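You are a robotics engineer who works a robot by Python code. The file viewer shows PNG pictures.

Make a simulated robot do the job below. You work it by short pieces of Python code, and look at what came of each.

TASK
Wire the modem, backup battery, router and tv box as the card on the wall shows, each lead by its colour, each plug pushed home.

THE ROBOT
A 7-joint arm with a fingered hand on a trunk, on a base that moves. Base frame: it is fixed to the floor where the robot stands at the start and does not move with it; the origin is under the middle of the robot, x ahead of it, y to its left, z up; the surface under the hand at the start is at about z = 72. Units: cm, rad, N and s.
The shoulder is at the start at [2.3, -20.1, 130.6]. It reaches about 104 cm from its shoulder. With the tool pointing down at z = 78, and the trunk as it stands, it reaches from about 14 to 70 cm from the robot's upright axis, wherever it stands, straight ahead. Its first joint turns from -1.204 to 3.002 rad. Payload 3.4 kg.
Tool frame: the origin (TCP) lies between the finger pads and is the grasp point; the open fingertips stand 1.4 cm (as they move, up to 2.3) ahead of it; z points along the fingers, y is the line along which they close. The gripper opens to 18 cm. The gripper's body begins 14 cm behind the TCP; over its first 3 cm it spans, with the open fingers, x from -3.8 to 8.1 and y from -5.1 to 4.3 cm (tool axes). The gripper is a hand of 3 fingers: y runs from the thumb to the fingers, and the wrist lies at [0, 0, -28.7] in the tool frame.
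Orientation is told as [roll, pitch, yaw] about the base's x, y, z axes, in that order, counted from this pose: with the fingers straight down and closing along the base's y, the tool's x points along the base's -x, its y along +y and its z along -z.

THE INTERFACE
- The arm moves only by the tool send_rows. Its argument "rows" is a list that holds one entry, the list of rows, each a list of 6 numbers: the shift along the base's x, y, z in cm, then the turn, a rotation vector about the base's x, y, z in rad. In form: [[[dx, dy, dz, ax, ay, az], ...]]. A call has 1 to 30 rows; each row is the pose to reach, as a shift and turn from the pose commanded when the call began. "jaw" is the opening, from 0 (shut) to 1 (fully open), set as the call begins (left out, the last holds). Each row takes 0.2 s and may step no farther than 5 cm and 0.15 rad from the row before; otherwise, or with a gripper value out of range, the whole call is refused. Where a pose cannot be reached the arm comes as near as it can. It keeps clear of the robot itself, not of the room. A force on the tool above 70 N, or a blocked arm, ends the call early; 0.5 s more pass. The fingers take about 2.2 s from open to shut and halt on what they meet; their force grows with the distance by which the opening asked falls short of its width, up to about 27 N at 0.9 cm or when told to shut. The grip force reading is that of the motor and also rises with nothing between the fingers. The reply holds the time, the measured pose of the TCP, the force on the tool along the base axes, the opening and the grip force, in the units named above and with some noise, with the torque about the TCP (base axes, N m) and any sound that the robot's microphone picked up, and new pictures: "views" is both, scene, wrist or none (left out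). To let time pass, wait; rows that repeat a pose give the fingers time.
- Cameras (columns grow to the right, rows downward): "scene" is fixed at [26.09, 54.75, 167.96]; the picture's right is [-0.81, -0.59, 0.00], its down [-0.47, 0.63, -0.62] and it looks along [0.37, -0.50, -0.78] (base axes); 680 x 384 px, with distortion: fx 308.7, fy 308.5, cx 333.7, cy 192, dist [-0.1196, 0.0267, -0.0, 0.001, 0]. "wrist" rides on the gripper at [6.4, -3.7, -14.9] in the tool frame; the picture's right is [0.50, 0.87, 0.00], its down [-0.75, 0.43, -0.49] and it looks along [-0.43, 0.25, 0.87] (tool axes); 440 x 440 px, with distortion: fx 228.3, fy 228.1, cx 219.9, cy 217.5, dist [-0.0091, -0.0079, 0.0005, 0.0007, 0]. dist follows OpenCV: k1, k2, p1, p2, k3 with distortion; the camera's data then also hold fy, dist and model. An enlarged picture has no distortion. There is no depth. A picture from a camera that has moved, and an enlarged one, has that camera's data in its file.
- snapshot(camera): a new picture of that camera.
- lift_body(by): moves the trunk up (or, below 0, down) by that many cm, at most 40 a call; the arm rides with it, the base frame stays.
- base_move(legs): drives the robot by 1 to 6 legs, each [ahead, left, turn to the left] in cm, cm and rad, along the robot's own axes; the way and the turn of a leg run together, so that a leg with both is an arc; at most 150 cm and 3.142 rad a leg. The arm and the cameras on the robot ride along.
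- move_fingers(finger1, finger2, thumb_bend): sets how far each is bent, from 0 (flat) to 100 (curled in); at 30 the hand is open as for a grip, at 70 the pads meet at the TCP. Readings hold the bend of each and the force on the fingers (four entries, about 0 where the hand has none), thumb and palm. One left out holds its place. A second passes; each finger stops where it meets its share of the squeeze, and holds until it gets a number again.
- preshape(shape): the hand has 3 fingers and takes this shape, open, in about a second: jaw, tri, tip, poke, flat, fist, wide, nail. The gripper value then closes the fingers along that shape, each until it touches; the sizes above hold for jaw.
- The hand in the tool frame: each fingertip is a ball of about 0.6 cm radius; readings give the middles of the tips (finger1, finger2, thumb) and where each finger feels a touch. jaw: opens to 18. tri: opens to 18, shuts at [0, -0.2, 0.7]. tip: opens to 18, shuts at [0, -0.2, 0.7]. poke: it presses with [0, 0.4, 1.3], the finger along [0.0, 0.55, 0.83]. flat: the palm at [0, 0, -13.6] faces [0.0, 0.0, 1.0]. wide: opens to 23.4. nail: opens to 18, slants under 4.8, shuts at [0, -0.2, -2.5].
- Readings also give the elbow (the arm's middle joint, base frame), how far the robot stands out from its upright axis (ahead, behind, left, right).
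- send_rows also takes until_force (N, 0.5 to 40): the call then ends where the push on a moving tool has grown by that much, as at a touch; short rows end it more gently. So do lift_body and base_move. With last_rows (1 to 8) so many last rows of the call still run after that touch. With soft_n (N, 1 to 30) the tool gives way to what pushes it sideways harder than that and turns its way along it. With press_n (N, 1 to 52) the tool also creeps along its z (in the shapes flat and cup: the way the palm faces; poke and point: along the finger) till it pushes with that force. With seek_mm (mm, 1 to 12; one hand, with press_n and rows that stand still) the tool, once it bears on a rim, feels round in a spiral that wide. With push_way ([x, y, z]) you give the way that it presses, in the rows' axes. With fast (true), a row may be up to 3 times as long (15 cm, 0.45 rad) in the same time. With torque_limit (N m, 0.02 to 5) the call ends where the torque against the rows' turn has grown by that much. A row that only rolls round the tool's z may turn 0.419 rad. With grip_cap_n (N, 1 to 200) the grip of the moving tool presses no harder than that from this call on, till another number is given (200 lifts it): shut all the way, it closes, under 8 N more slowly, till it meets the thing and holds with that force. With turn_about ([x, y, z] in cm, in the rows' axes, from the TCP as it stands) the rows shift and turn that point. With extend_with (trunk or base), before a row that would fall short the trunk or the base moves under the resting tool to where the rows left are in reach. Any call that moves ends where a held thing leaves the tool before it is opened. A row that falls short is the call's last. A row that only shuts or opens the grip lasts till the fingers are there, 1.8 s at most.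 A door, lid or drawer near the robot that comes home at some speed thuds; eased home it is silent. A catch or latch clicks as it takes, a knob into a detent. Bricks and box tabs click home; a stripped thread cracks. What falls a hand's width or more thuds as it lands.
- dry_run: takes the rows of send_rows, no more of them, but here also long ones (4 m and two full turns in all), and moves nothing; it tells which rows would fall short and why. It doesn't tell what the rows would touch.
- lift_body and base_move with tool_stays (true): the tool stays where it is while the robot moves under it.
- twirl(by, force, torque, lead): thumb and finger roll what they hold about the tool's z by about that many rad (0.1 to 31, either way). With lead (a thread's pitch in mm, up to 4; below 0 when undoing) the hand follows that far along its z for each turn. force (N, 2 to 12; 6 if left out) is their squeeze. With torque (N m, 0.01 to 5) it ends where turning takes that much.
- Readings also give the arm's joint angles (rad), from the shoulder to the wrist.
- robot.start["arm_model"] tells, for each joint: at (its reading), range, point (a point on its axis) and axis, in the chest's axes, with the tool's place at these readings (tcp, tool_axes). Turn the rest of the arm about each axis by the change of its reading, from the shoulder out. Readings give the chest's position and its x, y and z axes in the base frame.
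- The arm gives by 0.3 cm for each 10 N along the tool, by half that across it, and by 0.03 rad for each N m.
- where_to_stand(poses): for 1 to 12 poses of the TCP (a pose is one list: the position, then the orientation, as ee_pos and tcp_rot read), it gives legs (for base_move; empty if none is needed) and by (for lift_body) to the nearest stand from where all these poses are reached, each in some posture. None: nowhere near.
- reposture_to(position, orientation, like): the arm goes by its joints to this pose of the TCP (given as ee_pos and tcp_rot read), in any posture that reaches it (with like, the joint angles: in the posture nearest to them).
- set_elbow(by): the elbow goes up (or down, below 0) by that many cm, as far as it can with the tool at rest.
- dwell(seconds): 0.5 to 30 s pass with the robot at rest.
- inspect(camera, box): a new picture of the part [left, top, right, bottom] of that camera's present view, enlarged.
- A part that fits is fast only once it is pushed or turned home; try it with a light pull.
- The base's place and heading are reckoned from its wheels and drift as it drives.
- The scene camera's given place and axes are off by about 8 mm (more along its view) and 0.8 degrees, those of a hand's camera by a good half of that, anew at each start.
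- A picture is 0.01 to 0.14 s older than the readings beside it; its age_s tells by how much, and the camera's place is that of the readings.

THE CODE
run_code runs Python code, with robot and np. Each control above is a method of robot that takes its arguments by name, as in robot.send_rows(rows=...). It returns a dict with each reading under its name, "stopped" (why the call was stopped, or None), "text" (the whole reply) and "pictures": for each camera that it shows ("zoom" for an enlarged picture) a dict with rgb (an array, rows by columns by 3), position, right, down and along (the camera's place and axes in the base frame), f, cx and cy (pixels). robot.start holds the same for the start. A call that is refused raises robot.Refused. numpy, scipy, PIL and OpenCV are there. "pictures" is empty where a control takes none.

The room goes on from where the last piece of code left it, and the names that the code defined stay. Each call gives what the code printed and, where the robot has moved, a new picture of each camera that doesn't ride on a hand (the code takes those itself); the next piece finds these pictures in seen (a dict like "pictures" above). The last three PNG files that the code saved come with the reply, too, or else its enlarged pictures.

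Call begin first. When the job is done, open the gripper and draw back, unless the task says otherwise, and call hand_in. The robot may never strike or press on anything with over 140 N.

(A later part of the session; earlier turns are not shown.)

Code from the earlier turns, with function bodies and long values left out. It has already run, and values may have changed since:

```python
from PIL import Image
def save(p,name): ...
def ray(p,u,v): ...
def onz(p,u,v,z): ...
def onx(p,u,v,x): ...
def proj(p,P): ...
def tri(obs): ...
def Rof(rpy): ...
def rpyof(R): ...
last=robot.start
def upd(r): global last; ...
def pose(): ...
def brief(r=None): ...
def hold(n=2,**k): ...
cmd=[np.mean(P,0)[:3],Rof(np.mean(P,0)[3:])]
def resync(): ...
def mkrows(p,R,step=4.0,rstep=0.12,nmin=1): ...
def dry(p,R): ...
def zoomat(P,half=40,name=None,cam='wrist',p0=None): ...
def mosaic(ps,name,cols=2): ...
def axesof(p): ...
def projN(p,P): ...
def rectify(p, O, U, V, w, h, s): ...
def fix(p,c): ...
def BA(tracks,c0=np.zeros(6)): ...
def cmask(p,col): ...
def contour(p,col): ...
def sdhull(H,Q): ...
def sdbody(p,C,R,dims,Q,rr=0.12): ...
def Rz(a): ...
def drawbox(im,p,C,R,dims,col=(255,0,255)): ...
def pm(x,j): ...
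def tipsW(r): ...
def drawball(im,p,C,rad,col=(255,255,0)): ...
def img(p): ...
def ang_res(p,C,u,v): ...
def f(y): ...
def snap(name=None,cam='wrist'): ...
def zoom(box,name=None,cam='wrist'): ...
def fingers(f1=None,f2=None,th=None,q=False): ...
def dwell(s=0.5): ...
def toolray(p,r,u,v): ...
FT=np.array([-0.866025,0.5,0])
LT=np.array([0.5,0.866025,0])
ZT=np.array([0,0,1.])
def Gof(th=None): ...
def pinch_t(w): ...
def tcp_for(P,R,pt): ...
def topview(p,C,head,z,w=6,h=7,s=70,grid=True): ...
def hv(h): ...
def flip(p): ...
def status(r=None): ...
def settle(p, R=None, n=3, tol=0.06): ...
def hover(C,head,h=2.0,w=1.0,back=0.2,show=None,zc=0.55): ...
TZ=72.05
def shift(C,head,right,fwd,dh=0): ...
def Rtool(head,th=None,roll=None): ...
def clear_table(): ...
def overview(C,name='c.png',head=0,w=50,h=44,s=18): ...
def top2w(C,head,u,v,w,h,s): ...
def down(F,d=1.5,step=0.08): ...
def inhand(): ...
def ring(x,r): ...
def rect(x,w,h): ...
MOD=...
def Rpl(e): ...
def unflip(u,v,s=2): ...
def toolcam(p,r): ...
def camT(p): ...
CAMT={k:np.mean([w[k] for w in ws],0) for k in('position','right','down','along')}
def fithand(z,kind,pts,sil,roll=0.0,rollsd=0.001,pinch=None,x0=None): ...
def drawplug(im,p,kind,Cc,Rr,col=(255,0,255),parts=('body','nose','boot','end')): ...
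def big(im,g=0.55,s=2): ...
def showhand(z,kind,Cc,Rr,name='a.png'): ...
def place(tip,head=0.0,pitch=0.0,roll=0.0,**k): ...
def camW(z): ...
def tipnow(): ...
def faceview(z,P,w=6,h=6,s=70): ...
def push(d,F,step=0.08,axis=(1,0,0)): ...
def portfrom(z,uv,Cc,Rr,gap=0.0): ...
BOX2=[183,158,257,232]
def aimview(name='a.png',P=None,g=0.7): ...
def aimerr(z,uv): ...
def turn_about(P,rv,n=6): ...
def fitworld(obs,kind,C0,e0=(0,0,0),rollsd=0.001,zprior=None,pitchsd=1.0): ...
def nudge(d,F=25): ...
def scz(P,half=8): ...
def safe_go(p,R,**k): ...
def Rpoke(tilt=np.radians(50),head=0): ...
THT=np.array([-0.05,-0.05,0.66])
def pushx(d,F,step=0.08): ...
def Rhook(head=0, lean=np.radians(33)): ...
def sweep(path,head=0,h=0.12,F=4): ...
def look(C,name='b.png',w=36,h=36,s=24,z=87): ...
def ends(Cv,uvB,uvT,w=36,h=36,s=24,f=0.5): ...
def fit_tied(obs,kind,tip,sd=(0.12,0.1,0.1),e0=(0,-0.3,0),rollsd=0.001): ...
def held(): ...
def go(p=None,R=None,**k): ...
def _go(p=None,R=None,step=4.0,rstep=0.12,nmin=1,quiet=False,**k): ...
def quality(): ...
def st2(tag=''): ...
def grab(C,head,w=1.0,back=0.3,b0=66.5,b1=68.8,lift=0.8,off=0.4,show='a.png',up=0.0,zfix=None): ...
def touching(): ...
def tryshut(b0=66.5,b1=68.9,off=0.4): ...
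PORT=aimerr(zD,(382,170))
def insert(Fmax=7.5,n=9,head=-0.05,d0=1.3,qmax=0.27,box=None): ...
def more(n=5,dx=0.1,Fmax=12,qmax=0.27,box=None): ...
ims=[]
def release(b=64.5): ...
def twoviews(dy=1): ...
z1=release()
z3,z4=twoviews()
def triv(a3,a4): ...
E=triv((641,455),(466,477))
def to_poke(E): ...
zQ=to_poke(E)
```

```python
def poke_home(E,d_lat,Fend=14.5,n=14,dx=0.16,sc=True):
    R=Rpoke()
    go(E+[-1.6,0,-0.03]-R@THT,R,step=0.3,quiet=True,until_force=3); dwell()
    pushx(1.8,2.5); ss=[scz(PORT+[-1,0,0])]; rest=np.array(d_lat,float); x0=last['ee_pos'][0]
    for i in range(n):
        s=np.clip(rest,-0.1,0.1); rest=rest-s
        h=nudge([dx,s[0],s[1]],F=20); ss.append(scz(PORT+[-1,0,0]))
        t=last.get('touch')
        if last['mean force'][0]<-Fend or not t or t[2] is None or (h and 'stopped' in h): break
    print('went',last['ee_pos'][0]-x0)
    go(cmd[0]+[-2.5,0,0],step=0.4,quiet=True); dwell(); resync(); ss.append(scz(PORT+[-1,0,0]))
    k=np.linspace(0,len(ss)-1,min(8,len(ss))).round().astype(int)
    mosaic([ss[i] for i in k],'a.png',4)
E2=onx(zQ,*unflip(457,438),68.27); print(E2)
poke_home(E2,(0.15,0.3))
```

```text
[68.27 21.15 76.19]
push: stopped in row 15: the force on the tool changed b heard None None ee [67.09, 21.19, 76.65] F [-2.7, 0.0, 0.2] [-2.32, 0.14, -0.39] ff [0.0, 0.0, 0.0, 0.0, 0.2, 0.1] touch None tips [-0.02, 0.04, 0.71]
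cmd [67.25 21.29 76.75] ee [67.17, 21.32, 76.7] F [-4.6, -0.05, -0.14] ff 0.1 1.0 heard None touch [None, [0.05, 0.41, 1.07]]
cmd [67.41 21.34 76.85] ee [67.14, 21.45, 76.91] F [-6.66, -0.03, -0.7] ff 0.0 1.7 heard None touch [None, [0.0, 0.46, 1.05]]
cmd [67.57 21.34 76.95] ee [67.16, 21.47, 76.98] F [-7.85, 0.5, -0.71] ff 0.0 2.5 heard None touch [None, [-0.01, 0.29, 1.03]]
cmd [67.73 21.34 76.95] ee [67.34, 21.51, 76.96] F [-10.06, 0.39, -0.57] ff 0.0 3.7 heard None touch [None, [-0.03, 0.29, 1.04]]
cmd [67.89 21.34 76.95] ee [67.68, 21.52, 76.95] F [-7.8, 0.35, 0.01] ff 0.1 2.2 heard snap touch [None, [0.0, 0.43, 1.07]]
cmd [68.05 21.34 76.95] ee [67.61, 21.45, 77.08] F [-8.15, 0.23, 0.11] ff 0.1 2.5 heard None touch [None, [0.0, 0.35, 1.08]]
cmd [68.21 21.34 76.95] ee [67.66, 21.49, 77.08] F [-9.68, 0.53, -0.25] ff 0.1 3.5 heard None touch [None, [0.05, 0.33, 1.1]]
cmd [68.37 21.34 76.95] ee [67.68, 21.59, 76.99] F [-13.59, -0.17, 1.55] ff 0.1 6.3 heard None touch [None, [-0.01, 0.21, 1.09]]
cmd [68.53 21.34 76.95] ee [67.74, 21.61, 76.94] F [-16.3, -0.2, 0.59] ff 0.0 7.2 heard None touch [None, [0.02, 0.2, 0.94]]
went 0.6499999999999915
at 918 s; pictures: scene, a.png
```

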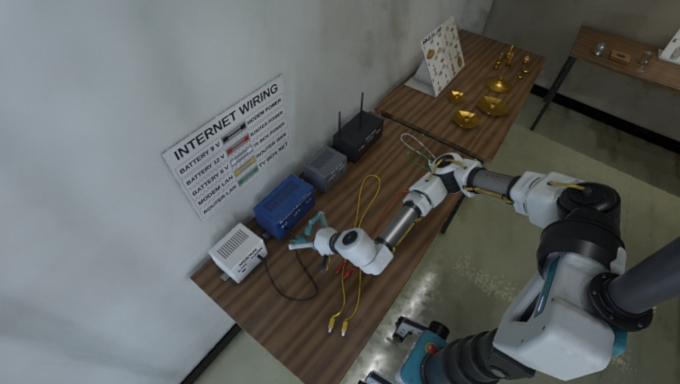

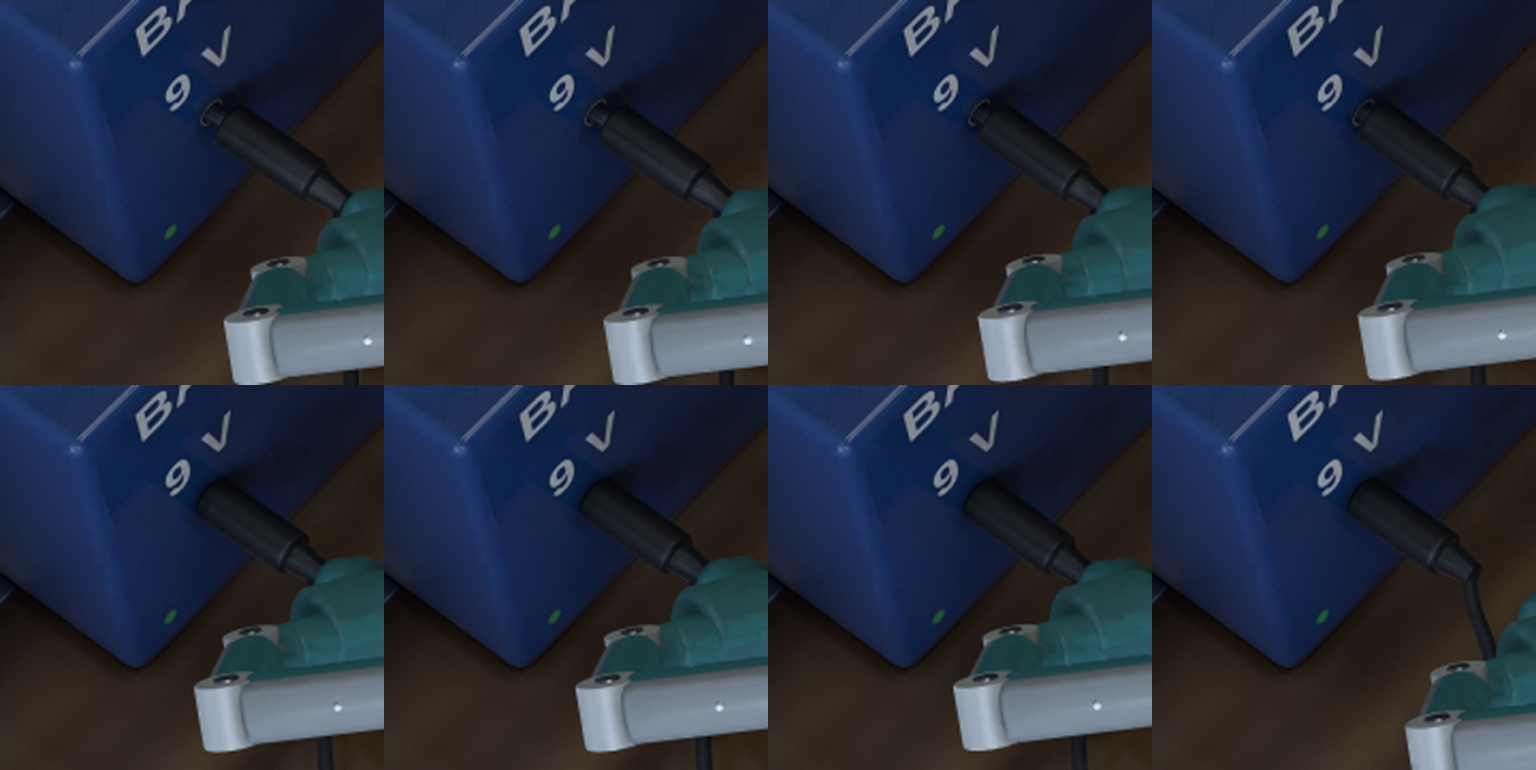

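```python
go(cmd[0]+[-3,0,8],step=1.5,quiet=True); resync()
w=look([52,18],w=40,h=36,s=22)
```

```text
at 924 s; pictures: scene, b.png
```

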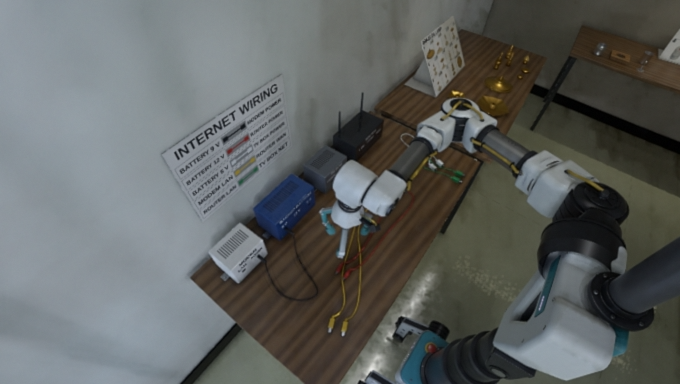

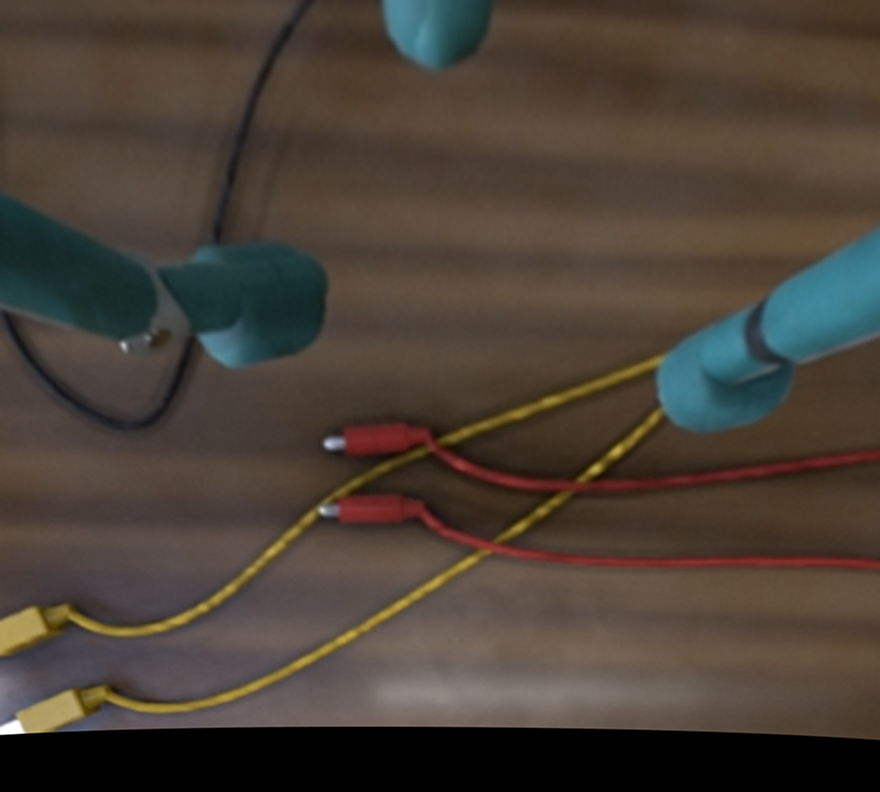

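```python
print(top2w([52,18],0,378,439,40,36,22),top2w([52,18],0,324,444,40,36,22),top2w([52,18],0,428,436,40,36,22))
sweep([(48.55,23.0),(50.5,22.8),(52.0,22.3),(53.2,21.3)],F=3)
w=look([52,18],w=40,h=36,s=22)
```

```text
[50.05 20.82 72.65] [49.82 23.27 72.65] [50.18 18.55 72.65]
tip at touch [48.5  22.99 72.46]
t 940.8 pos [50.15, 22.76, 73.32] rot [-0.58, 0.002, 1.567] F [0.4, 0.3, 0.7] w 0.0 gf 0.1 stop None
t 942.5 pos [51.74, 22.34, 73.2] rot [-0.578, 0.002, 1.567] F [0.4, 0.5, 0.2] w 0.0 gf 0.0 stop None
t 944.3 pos [52.87, 21.13, 73.28] rot [-0.58, 0.002, 1.567] F [-0.8, 0.1, 0.1] w 0.0 gf 0.1 stop None
at 953 s; pictures: scene, b.png
```

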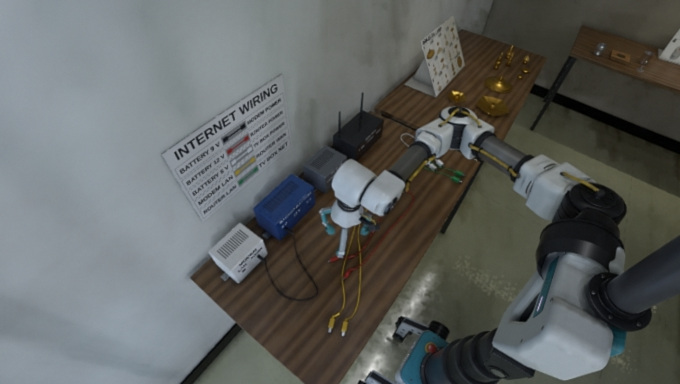

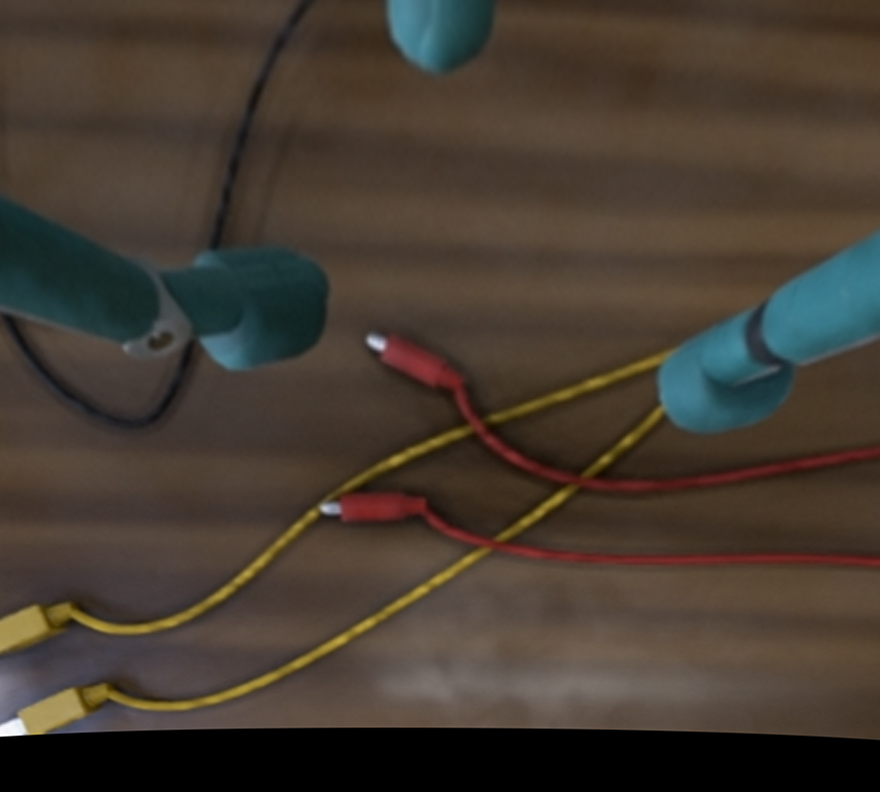

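```python
C,head=ends([52,18],(460,384),(368,338),40,36,22); print(C,head)
fingers(64.5,0,65,q=True); dwell(1)
R=Rtool(head); safe_go(tcp_for(C+[0,0,6],R,pinch_t(1)),R,step=2,quiet=True)
z=hover(C,head,h=2.5,show='a.png'); print(tipsW(last))
```

```text
[53.59 19.18 72.65] 1.1071487177940915
[[51.97 19.59 74.98]
 [58.97 29.77 83.71]
 [55.06 18.15 75.08]]
at 960 s; pictures: scene, a.png
```

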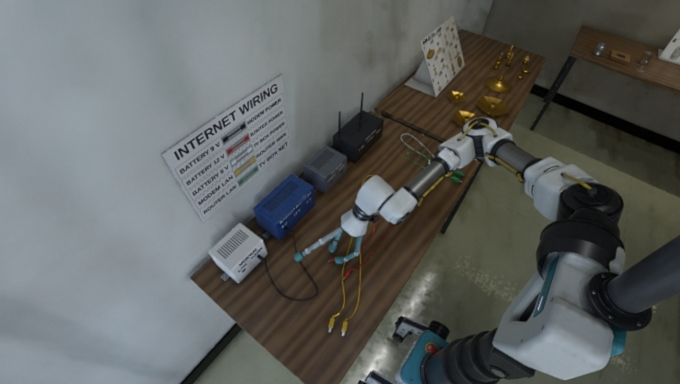

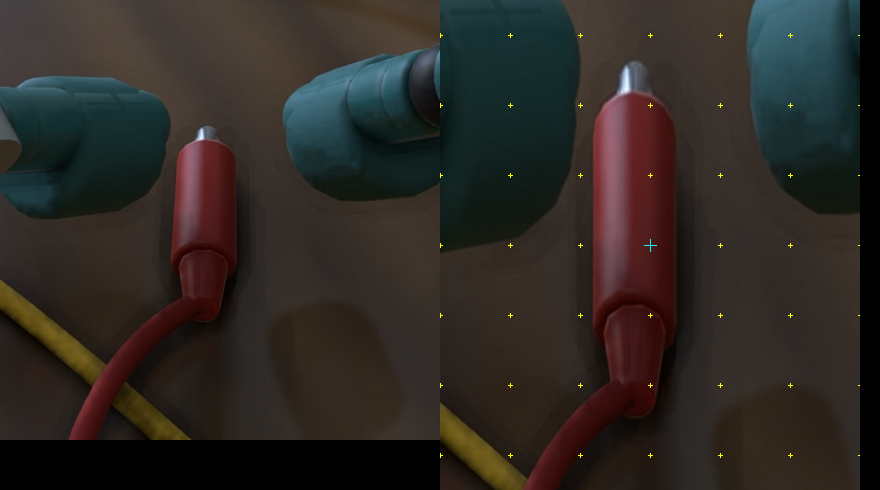

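```python
def pick(C,head,w=1.0,back=0.4,b0=66.5,b1=68.9,h=0.75):
    a,l=hv(head); R=Rtool(head)
    go(tcp_for(np.array([C[0],C[1],TZ+0.6])-back*a+[0,0,2.0],R,pinch_t(w)),R,quiet=True)
    go(cmd[0]-[0,0,2.0-h],nmin=5,quiet=True,until_force=3); dwell()
    ims=[flip(zoom([165,130,275,240]))]
    ok=tryshut(b0,b1); ims.append(flip(zoom([165,130,275,240])))
    if ok:
        go(cmd[0]+[0,0,1.5],step=0.3,quiet=True); dwell(1); st2('lift'); ims.append(flip(zoom([165,130,275,240])))
    print('ok',ok); mosaic(ims,'a.png',3); return ok
C,head=shift(C,head,-0.22,0.1,0.0)
ok=pick(C,head)
```

```text
touch z 73.85 F [-0.16, -0.22, 0.75] ff 1.0 0.0 tipz [72.92 72.94] q None tips [1.3, 0.76, 0.64] [-0.02, -1.56, 0.66]
free 1 z 73.86 F [0.16, 0.1, 0.09] ff 0.0 0.1 tipz [72.94 72.95] q None tips [1.28, 0.62, 0.61] [-0.02, -1.56, 0.66]
shut z 73.88 F [0.09, 0.2, 0.74] ff 7.2 6.6 tipz [72.89 72.97] q 0.1 tips [0.98, 0.59, 0.81] [0.05, -0.82, 0.8]
lift z 75.26 F [-0.12, -0.18, -0.06] ff 6.5 6.3 tipz [74.27 74.24] q 0.07 tips [0.98, 0.59, 0.81] [0.09, -0.98, 0.87]
ok True
at 980 s; pictures: scene, a.png
```

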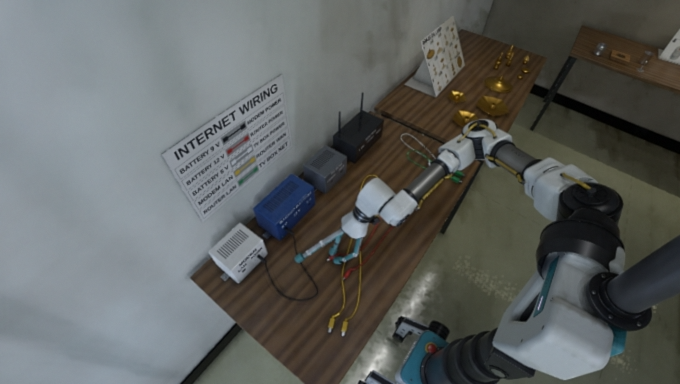

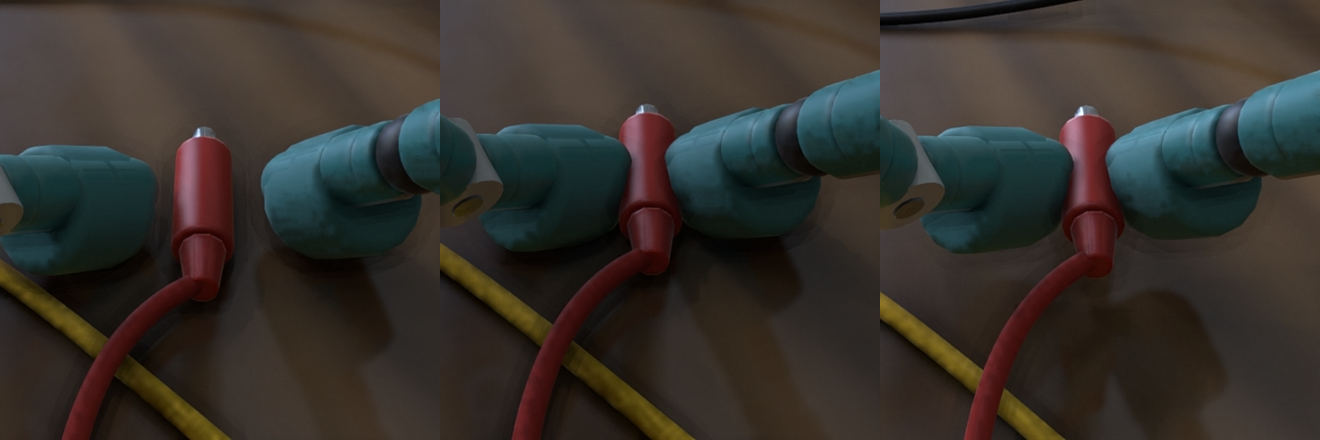

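```python
def carry(pts,step=0.8,w=1.0):
    for P,h in pts:
        R=Rtool(h); p=tcp_for(P,R,pinch_t(w))
        r=safe_go(p,R,step=step,rstep=0.06,quiet=True)
        if r is None or r['stopped'] or not held(): st2('HALT'); return False
    dwell(); st2(); return True
carry([([57,14,76.5],0.5),([58,2,77.5],0),([58,-12,77.5],0)])
s1=zoom([300,130,470,290],cam='scene'); save(s1,'a.png')
```

```text
z 78.51 F [0.11, -0.12, -0.14] ff 5.5 5.8 tipz [77.55 77.78] q 0.26 tips [0.95, 0.51, 0.78] [0.02, -0.88, 0.6]
at 991 s; pictures: scene, a.png
```

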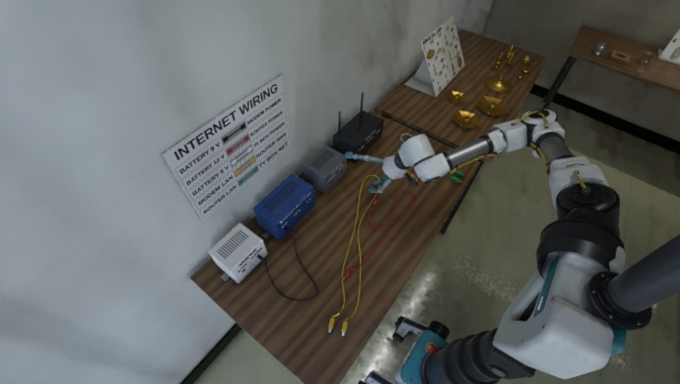

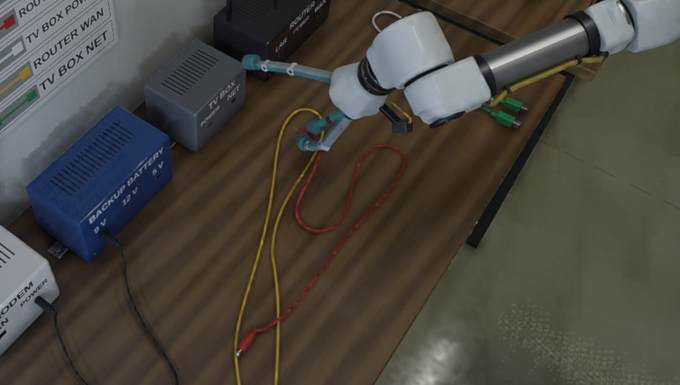

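```python
z0=zoom(BOX2)
carry([([58,-22,76],0),([58,-31,76],0)],step=0.6)
z1=zoom(BOX2); mosaic([big(z0['rgb'],0.7),big(z1['rgb'],0.7)],'a.png'); w=snap(); save({'rgb':flip(w)},'b.png'); print(last['joint angles'])
```

```text
z 76.83 F [0.08, 0.4, -0.09] ff 5.4 5.6 tipz [75.87 76.1 ] q 0.28 tips [0.95, 0.51, 0.78] [0.02, -0.88, 0.6]
[1.014, 1.426, -1.396, 1.874, 1.026, -0.789, -0.391]
at 999 s; pictures: scene, a.png, b.png
```

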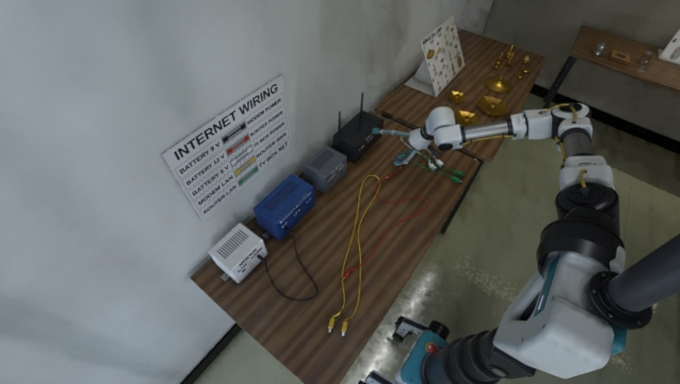

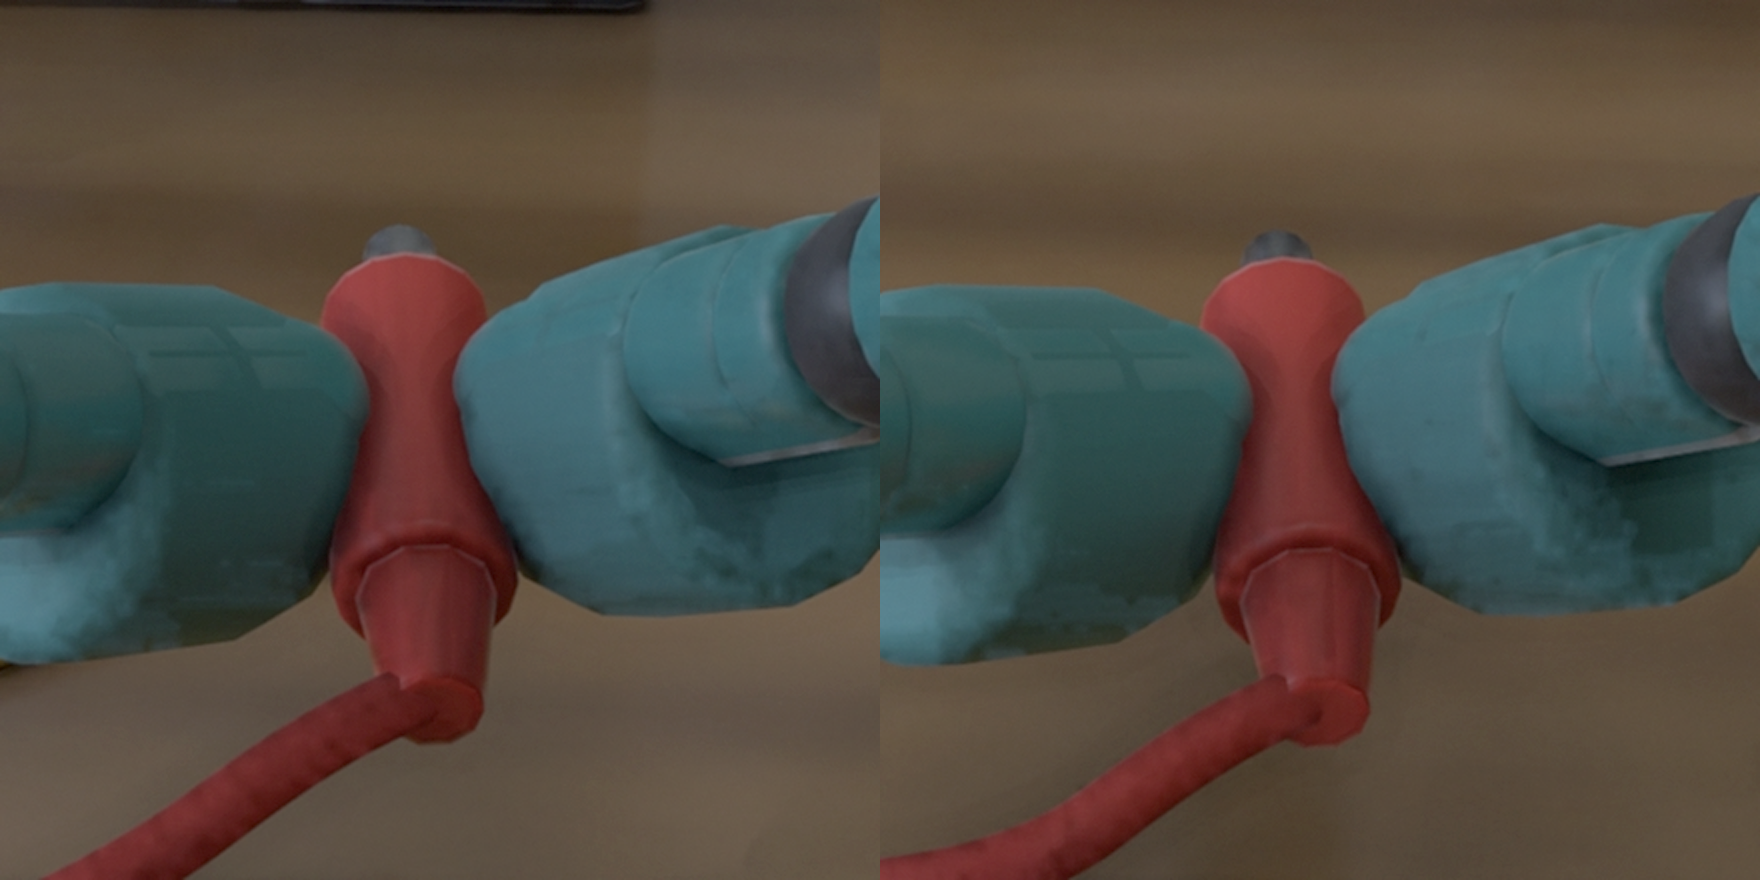

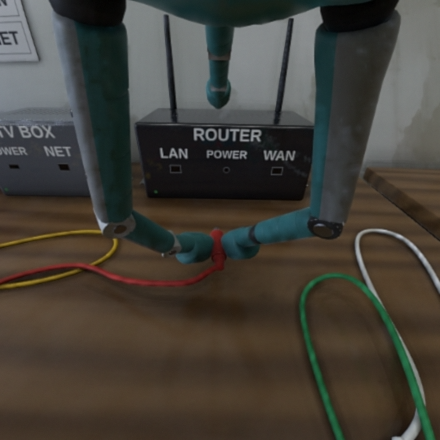

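```python
HC,HR=fithand(z1,'barrel',[((-2.3,0,0),(441,710)),((-1.4,0,0),(428,604))],[('body',(403,257)),('body',(334,590)),('body',(520,585)),('body',(322,310)),('body',(484,305)),('nose',(399,229)),('nose',(363,260)),('nose',(434,257))])
P=onx(w,*unflip(226,169,1),72.3); print(P)
PORT=np.array([72.3,P[1],76.7])
place([64,PORT[1],77.2],step=0.7); place(PORT+[-1.6,0,0],step=0.6); dwell()
zD=aimview('b.png')
place(PORT+[-1.0,0,-0.85],step=0.4); dwell()
push(2.0,2.2); st2()
zB=zoom(BOX2); Image.fromarray(big(zB['rgb'],0.6)).save('a.png')
```

```text
in hand: offset [-0.01 -0.12  0.01] roll,pitch,yaw [0.0, -0.016, 0.06] res [0.6, -0.1, -0.3, 0.4, 0.7, 0.0, -0.3, 0.6, 0.2, -0.8, -1.2, -0.5, 0.8, -0.1, 0.0] sd [0.125, 0.008, 0.102, 0.001, 0.013, 0.005]
[ 72.3  -32.17  76.58]
push: stopped in row 14: the force on the tool changed by as much  heard None None tip [ 72.33 -32.17  75.85] F [-1.14, -0.58, -0.02] ff [5.7, 0.0, 0.0, 0.0, 6.1, 0.0]
 z 76.93 F [-1.14, -0.58, -0.02] ff 5.7 6.1 tipz [75.85 76.09] q 0.15 tips [1.07, 0.38, 0.84] [0.0, -1.05, 0.68]
at 1010 s; pictures: scene, b.png, a.png
```

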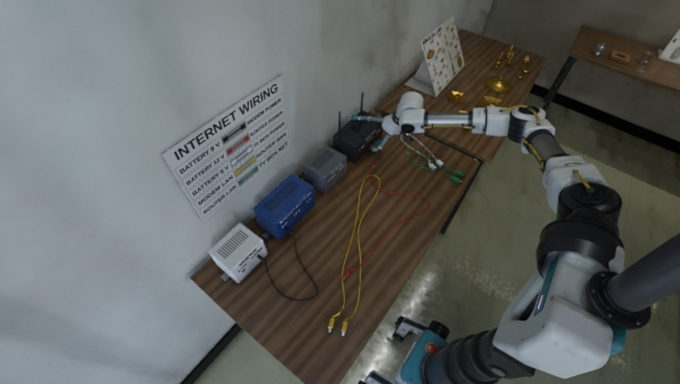

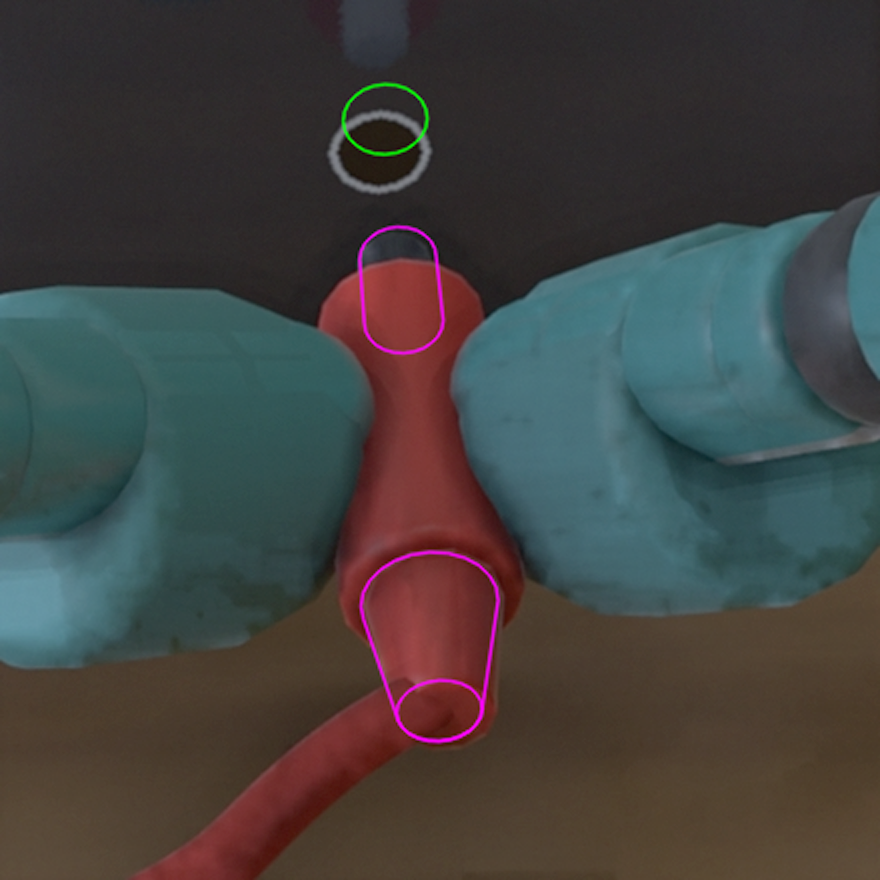

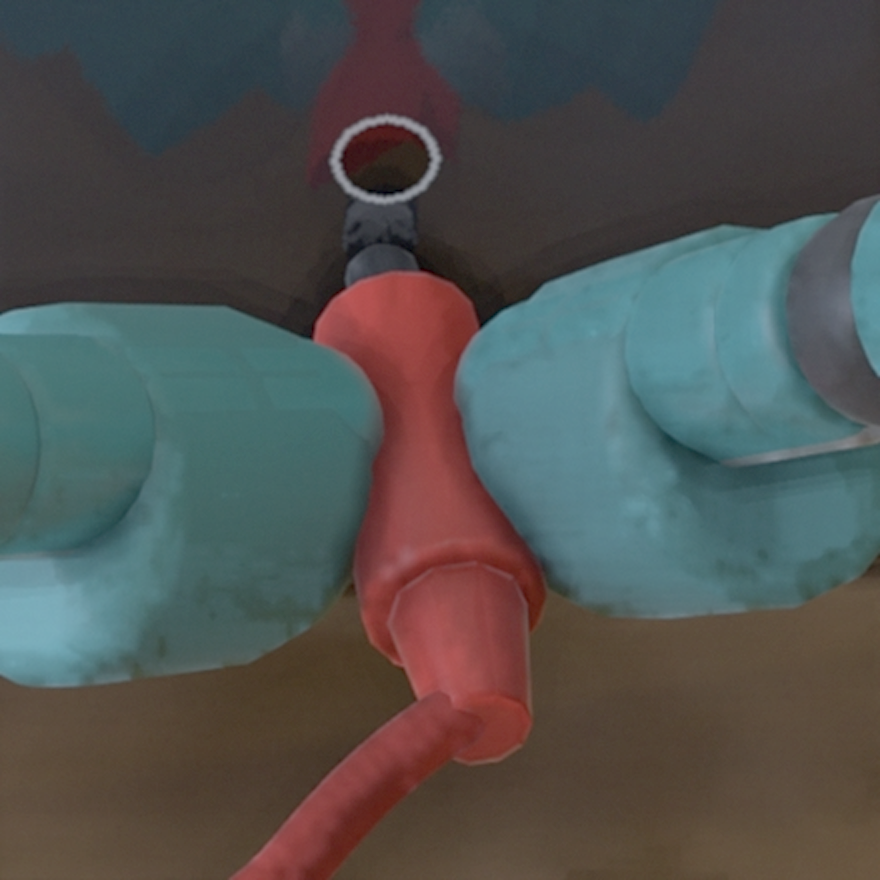

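```python
import inspect as _i
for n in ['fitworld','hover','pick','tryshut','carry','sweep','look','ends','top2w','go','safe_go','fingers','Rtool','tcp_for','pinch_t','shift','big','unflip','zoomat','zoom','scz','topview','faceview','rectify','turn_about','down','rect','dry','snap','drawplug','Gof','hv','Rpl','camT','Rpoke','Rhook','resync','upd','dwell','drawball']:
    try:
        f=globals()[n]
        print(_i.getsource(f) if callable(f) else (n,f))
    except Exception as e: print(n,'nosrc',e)
print({k:(np.round([v.min(0),v.max(0)],2).tolist() if isinstance(v,np.ndarray) and v.ndim==2 else v) for k,v in MOD['barrel'].items()})
print(MOD.keys())
```

```text
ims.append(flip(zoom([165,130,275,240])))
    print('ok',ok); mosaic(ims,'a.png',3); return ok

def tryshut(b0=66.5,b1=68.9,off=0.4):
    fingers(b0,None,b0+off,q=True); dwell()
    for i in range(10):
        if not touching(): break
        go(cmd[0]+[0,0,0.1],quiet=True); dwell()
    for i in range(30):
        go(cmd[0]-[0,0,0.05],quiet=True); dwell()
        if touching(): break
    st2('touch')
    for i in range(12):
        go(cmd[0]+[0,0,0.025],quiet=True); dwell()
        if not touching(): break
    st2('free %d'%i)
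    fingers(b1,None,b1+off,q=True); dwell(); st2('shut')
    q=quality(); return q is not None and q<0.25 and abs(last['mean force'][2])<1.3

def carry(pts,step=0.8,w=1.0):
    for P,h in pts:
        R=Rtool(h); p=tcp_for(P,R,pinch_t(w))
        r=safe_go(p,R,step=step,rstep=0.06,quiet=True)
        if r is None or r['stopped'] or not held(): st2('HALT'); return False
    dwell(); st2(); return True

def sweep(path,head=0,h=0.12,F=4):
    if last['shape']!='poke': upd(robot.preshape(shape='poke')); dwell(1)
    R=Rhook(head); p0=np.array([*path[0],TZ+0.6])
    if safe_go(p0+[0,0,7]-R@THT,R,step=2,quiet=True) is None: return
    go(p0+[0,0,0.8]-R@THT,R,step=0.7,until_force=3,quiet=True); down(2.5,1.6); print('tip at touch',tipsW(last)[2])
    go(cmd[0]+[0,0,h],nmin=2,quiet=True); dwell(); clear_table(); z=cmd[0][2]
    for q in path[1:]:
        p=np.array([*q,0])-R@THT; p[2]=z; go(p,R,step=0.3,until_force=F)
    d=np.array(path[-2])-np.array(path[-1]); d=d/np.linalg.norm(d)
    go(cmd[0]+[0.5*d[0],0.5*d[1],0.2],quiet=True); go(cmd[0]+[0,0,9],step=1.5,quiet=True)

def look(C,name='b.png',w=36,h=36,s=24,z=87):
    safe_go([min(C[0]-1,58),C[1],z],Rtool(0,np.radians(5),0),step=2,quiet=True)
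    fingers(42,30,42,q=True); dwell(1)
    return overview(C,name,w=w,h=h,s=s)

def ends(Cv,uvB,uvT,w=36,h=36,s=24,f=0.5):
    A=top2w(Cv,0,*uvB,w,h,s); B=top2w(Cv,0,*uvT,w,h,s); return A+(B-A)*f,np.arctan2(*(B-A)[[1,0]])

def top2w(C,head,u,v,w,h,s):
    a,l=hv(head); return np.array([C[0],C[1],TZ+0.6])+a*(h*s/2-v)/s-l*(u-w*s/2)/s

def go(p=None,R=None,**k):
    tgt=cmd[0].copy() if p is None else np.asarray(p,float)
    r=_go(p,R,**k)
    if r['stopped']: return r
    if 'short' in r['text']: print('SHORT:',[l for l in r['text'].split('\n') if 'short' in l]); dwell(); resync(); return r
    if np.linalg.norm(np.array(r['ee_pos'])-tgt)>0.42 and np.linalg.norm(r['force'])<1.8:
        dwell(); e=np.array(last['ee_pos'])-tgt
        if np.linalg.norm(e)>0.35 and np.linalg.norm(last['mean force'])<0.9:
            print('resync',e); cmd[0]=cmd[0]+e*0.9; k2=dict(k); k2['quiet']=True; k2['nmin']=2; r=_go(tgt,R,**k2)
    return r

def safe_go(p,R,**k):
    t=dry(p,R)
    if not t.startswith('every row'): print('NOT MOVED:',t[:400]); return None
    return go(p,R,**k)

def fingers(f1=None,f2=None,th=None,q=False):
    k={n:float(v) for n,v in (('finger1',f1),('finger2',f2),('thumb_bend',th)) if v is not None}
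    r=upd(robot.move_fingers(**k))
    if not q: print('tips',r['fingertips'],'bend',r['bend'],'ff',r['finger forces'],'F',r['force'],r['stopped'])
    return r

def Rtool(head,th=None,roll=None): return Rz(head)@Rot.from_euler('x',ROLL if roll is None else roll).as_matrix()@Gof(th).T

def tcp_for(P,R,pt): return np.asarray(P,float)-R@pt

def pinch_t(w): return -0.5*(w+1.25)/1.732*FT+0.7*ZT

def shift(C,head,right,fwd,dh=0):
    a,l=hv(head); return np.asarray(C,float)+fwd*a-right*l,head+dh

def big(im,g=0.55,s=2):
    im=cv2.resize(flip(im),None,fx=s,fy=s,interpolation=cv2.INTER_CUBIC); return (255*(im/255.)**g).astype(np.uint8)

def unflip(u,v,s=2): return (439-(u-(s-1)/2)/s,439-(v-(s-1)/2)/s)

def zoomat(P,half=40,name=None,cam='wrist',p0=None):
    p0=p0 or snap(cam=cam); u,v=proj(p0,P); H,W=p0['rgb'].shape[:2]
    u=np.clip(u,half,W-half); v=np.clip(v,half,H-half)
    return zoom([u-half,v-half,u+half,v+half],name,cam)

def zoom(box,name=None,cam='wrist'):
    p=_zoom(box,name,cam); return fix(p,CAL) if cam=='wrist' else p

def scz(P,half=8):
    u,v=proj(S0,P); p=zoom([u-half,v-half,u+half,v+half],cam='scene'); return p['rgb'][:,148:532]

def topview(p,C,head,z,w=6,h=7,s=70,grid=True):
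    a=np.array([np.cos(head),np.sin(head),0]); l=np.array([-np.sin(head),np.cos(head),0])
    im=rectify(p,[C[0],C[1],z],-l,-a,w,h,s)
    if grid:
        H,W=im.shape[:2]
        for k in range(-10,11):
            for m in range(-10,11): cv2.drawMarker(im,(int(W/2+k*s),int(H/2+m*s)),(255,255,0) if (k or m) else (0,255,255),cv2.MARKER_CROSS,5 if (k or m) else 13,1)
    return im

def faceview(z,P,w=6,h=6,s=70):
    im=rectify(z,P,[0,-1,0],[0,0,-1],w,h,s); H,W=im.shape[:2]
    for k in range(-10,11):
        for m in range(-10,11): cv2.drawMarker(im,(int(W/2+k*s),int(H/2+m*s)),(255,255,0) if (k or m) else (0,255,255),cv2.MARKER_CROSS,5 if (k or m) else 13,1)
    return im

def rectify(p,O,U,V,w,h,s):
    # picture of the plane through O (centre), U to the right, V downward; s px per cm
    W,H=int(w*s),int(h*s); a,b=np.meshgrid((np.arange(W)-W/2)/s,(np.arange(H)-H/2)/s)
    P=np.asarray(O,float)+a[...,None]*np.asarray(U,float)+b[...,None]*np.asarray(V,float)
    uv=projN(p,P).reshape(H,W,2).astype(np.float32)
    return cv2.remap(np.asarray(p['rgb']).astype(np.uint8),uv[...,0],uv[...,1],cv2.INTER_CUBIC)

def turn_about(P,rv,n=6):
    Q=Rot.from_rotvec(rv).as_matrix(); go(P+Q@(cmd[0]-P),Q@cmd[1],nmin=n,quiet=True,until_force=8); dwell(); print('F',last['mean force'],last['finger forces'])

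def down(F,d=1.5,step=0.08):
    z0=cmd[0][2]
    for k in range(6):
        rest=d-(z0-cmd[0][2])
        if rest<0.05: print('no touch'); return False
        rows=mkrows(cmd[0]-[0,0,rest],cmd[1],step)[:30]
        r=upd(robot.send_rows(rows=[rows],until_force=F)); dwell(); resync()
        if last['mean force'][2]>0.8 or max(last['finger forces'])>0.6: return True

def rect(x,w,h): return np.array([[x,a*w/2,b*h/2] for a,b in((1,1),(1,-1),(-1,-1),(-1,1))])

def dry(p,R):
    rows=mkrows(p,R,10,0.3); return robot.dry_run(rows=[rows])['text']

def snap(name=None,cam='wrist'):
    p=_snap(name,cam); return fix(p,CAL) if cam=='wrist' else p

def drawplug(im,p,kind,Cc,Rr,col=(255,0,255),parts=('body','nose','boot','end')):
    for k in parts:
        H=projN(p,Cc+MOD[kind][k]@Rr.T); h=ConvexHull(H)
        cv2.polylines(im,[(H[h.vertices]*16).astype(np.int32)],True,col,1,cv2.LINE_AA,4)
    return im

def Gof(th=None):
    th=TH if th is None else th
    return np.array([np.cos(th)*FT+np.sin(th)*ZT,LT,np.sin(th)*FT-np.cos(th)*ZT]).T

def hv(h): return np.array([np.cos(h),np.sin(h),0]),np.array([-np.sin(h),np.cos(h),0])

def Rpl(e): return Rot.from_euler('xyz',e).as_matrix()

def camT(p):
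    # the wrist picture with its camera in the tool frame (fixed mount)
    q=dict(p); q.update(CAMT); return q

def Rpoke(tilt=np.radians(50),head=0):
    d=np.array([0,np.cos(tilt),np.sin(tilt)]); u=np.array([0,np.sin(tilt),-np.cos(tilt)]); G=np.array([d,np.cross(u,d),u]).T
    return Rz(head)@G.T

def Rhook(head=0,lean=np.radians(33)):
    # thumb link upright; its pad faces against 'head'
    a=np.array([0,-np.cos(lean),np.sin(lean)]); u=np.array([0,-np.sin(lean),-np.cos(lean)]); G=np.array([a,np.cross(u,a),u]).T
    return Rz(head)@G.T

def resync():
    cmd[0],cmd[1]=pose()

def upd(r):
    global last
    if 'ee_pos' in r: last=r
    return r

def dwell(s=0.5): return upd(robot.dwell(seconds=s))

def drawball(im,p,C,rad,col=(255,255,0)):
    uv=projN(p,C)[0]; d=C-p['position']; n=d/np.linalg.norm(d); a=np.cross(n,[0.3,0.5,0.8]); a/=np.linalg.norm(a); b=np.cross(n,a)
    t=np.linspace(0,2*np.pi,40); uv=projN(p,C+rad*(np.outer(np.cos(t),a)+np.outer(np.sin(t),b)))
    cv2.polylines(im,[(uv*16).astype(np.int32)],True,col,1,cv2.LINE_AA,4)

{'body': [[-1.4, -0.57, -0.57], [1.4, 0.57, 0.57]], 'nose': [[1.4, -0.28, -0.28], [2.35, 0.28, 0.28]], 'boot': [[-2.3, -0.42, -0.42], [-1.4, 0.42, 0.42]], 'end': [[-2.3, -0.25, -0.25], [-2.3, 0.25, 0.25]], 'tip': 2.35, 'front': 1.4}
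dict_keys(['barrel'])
at 1010 s; pictures: none, as the robot has not moved
```

```python
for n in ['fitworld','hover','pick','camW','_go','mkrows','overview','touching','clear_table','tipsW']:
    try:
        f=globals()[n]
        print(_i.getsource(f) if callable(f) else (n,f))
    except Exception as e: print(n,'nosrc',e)
print(FT,LT,ZT,CAMT)
HC,HR=fithand(zB,'barrel',[((-2.3,0,0),(486,728)),((-1.4,0,0),(455,619))],[('body',(402,271)),('body',(358,605)),('body',(547,595)),('body',(314,330)),('body',(478,318)),('nose',(381,243)),('nose',(346,275)),('nose',(417,268))])
PORT=portfrom(zB,(386,159),HC,HR)
showhand(zB,'barrel',HC,HR); st2()
```

```text
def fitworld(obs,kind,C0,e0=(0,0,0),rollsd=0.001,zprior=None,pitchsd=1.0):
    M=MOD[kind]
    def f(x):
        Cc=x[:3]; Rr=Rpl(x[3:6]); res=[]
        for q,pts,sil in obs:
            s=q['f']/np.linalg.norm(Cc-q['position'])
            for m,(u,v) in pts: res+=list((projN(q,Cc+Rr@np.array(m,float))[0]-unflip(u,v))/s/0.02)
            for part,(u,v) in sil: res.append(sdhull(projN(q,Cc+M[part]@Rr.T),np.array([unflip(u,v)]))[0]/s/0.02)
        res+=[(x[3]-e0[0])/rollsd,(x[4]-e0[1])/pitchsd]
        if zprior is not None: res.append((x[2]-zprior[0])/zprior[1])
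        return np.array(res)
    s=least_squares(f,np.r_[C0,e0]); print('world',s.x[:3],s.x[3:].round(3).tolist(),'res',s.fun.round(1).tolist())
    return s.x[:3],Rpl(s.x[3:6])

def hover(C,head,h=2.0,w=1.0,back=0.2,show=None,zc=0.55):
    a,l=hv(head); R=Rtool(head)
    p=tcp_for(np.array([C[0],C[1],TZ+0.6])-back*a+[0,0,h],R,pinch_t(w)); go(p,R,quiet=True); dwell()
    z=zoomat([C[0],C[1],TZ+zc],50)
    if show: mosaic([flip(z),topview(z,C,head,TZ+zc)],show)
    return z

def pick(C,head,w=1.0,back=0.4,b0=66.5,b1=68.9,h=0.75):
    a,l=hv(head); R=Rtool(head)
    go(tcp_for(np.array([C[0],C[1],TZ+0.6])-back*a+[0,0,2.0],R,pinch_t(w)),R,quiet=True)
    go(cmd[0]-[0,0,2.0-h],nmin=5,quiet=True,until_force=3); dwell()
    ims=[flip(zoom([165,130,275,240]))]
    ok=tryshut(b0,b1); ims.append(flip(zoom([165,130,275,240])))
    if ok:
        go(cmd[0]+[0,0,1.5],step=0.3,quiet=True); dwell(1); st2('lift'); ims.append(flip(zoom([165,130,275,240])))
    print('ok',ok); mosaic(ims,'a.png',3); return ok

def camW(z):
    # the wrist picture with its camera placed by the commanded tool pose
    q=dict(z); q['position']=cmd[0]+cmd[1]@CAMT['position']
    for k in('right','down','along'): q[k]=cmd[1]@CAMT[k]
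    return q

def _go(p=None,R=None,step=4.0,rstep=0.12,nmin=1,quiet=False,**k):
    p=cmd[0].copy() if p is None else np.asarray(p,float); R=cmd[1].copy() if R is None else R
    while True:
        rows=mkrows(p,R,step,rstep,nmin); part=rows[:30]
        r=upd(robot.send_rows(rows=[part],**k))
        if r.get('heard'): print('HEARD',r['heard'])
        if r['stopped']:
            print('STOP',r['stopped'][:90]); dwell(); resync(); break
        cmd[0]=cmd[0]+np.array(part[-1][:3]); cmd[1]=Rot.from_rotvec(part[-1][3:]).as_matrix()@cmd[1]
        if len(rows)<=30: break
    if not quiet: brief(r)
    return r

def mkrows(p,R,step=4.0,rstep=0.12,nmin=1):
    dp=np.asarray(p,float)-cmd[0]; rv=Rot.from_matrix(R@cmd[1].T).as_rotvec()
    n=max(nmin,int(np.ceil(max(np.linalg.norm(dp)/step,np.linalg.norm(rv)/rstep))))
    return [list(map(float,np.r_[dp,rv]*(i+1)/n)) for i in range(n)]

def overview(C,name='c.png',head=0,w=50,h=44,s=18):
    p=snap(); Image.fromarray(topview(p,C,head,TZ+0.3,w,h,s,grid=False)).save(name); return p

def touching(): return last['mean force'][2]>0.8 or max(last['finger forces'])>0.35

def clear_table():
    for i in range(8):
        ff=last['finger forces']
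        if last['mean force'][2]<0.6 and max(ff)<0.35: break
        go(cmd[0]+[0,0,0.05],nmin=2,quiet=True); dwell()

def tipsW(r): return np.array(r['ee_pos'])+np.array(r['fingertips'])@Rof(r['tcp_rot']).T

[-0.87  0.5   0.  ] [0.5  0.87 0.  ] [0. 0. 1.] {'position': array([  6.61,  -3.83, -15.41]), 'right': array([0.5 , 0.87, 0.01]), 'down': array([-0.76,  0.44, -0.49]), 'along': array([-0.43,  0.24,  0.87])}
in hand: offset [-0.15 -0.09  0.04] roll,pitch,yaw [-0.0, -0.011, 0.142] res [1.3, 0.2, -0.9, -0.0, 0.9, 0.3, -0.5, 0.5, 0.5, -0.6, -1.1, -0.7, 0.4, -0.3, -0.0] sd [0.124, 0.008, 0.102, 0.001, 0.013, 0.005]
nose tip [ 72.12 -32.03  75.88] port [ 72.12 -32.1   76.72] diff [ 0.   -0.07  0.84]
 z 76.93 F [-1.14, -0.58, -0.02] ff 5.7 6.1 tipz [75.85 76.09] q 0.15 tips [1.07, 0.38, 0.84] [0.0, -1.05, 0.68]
at 1010 s; pictures: a.png
```

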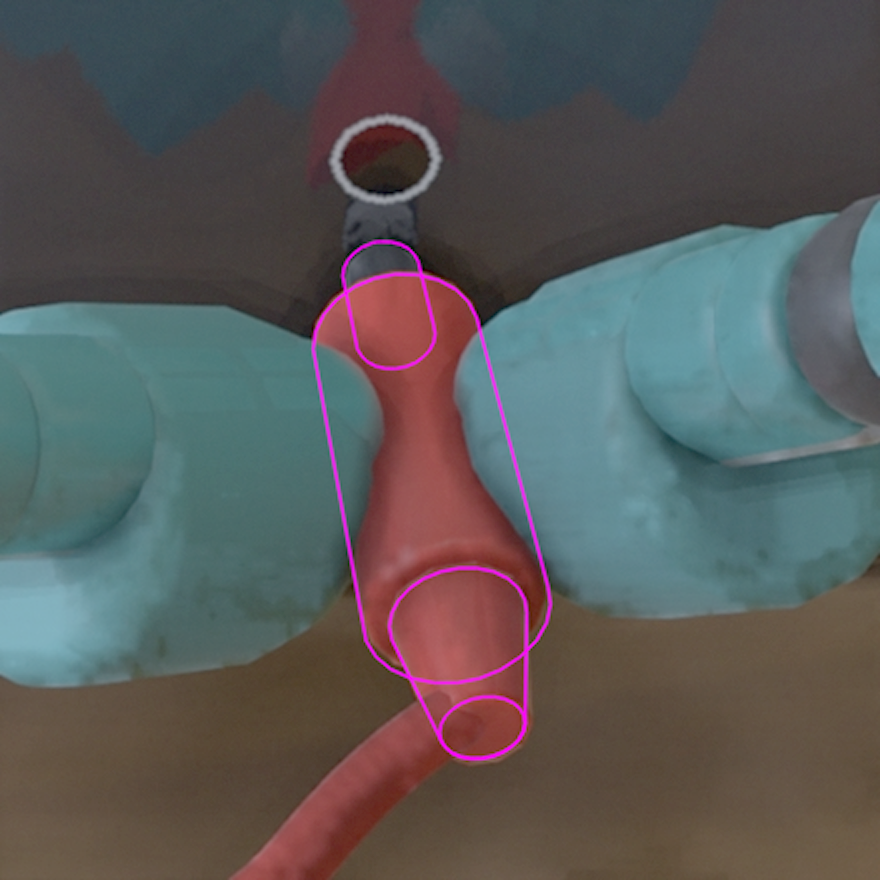

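```python
go(cmd[0]+[-0.8,0,0],step=0.2,quiet=True); dwell()
place(PORT+[-1.1,0,0],head=-0.05,nmin=4); dwell(); st2(); zD=aimview()
```

```text
z 77.82 F [-0.13, -0.14, 0.06] ff 5.5 5.8 tipz [76.74 77.03] q 0.12 tips [1.07, 0.38, 0.84] [0.01, -0.86, 0.67]
at 1013 s; pictures: scene, a.png
```

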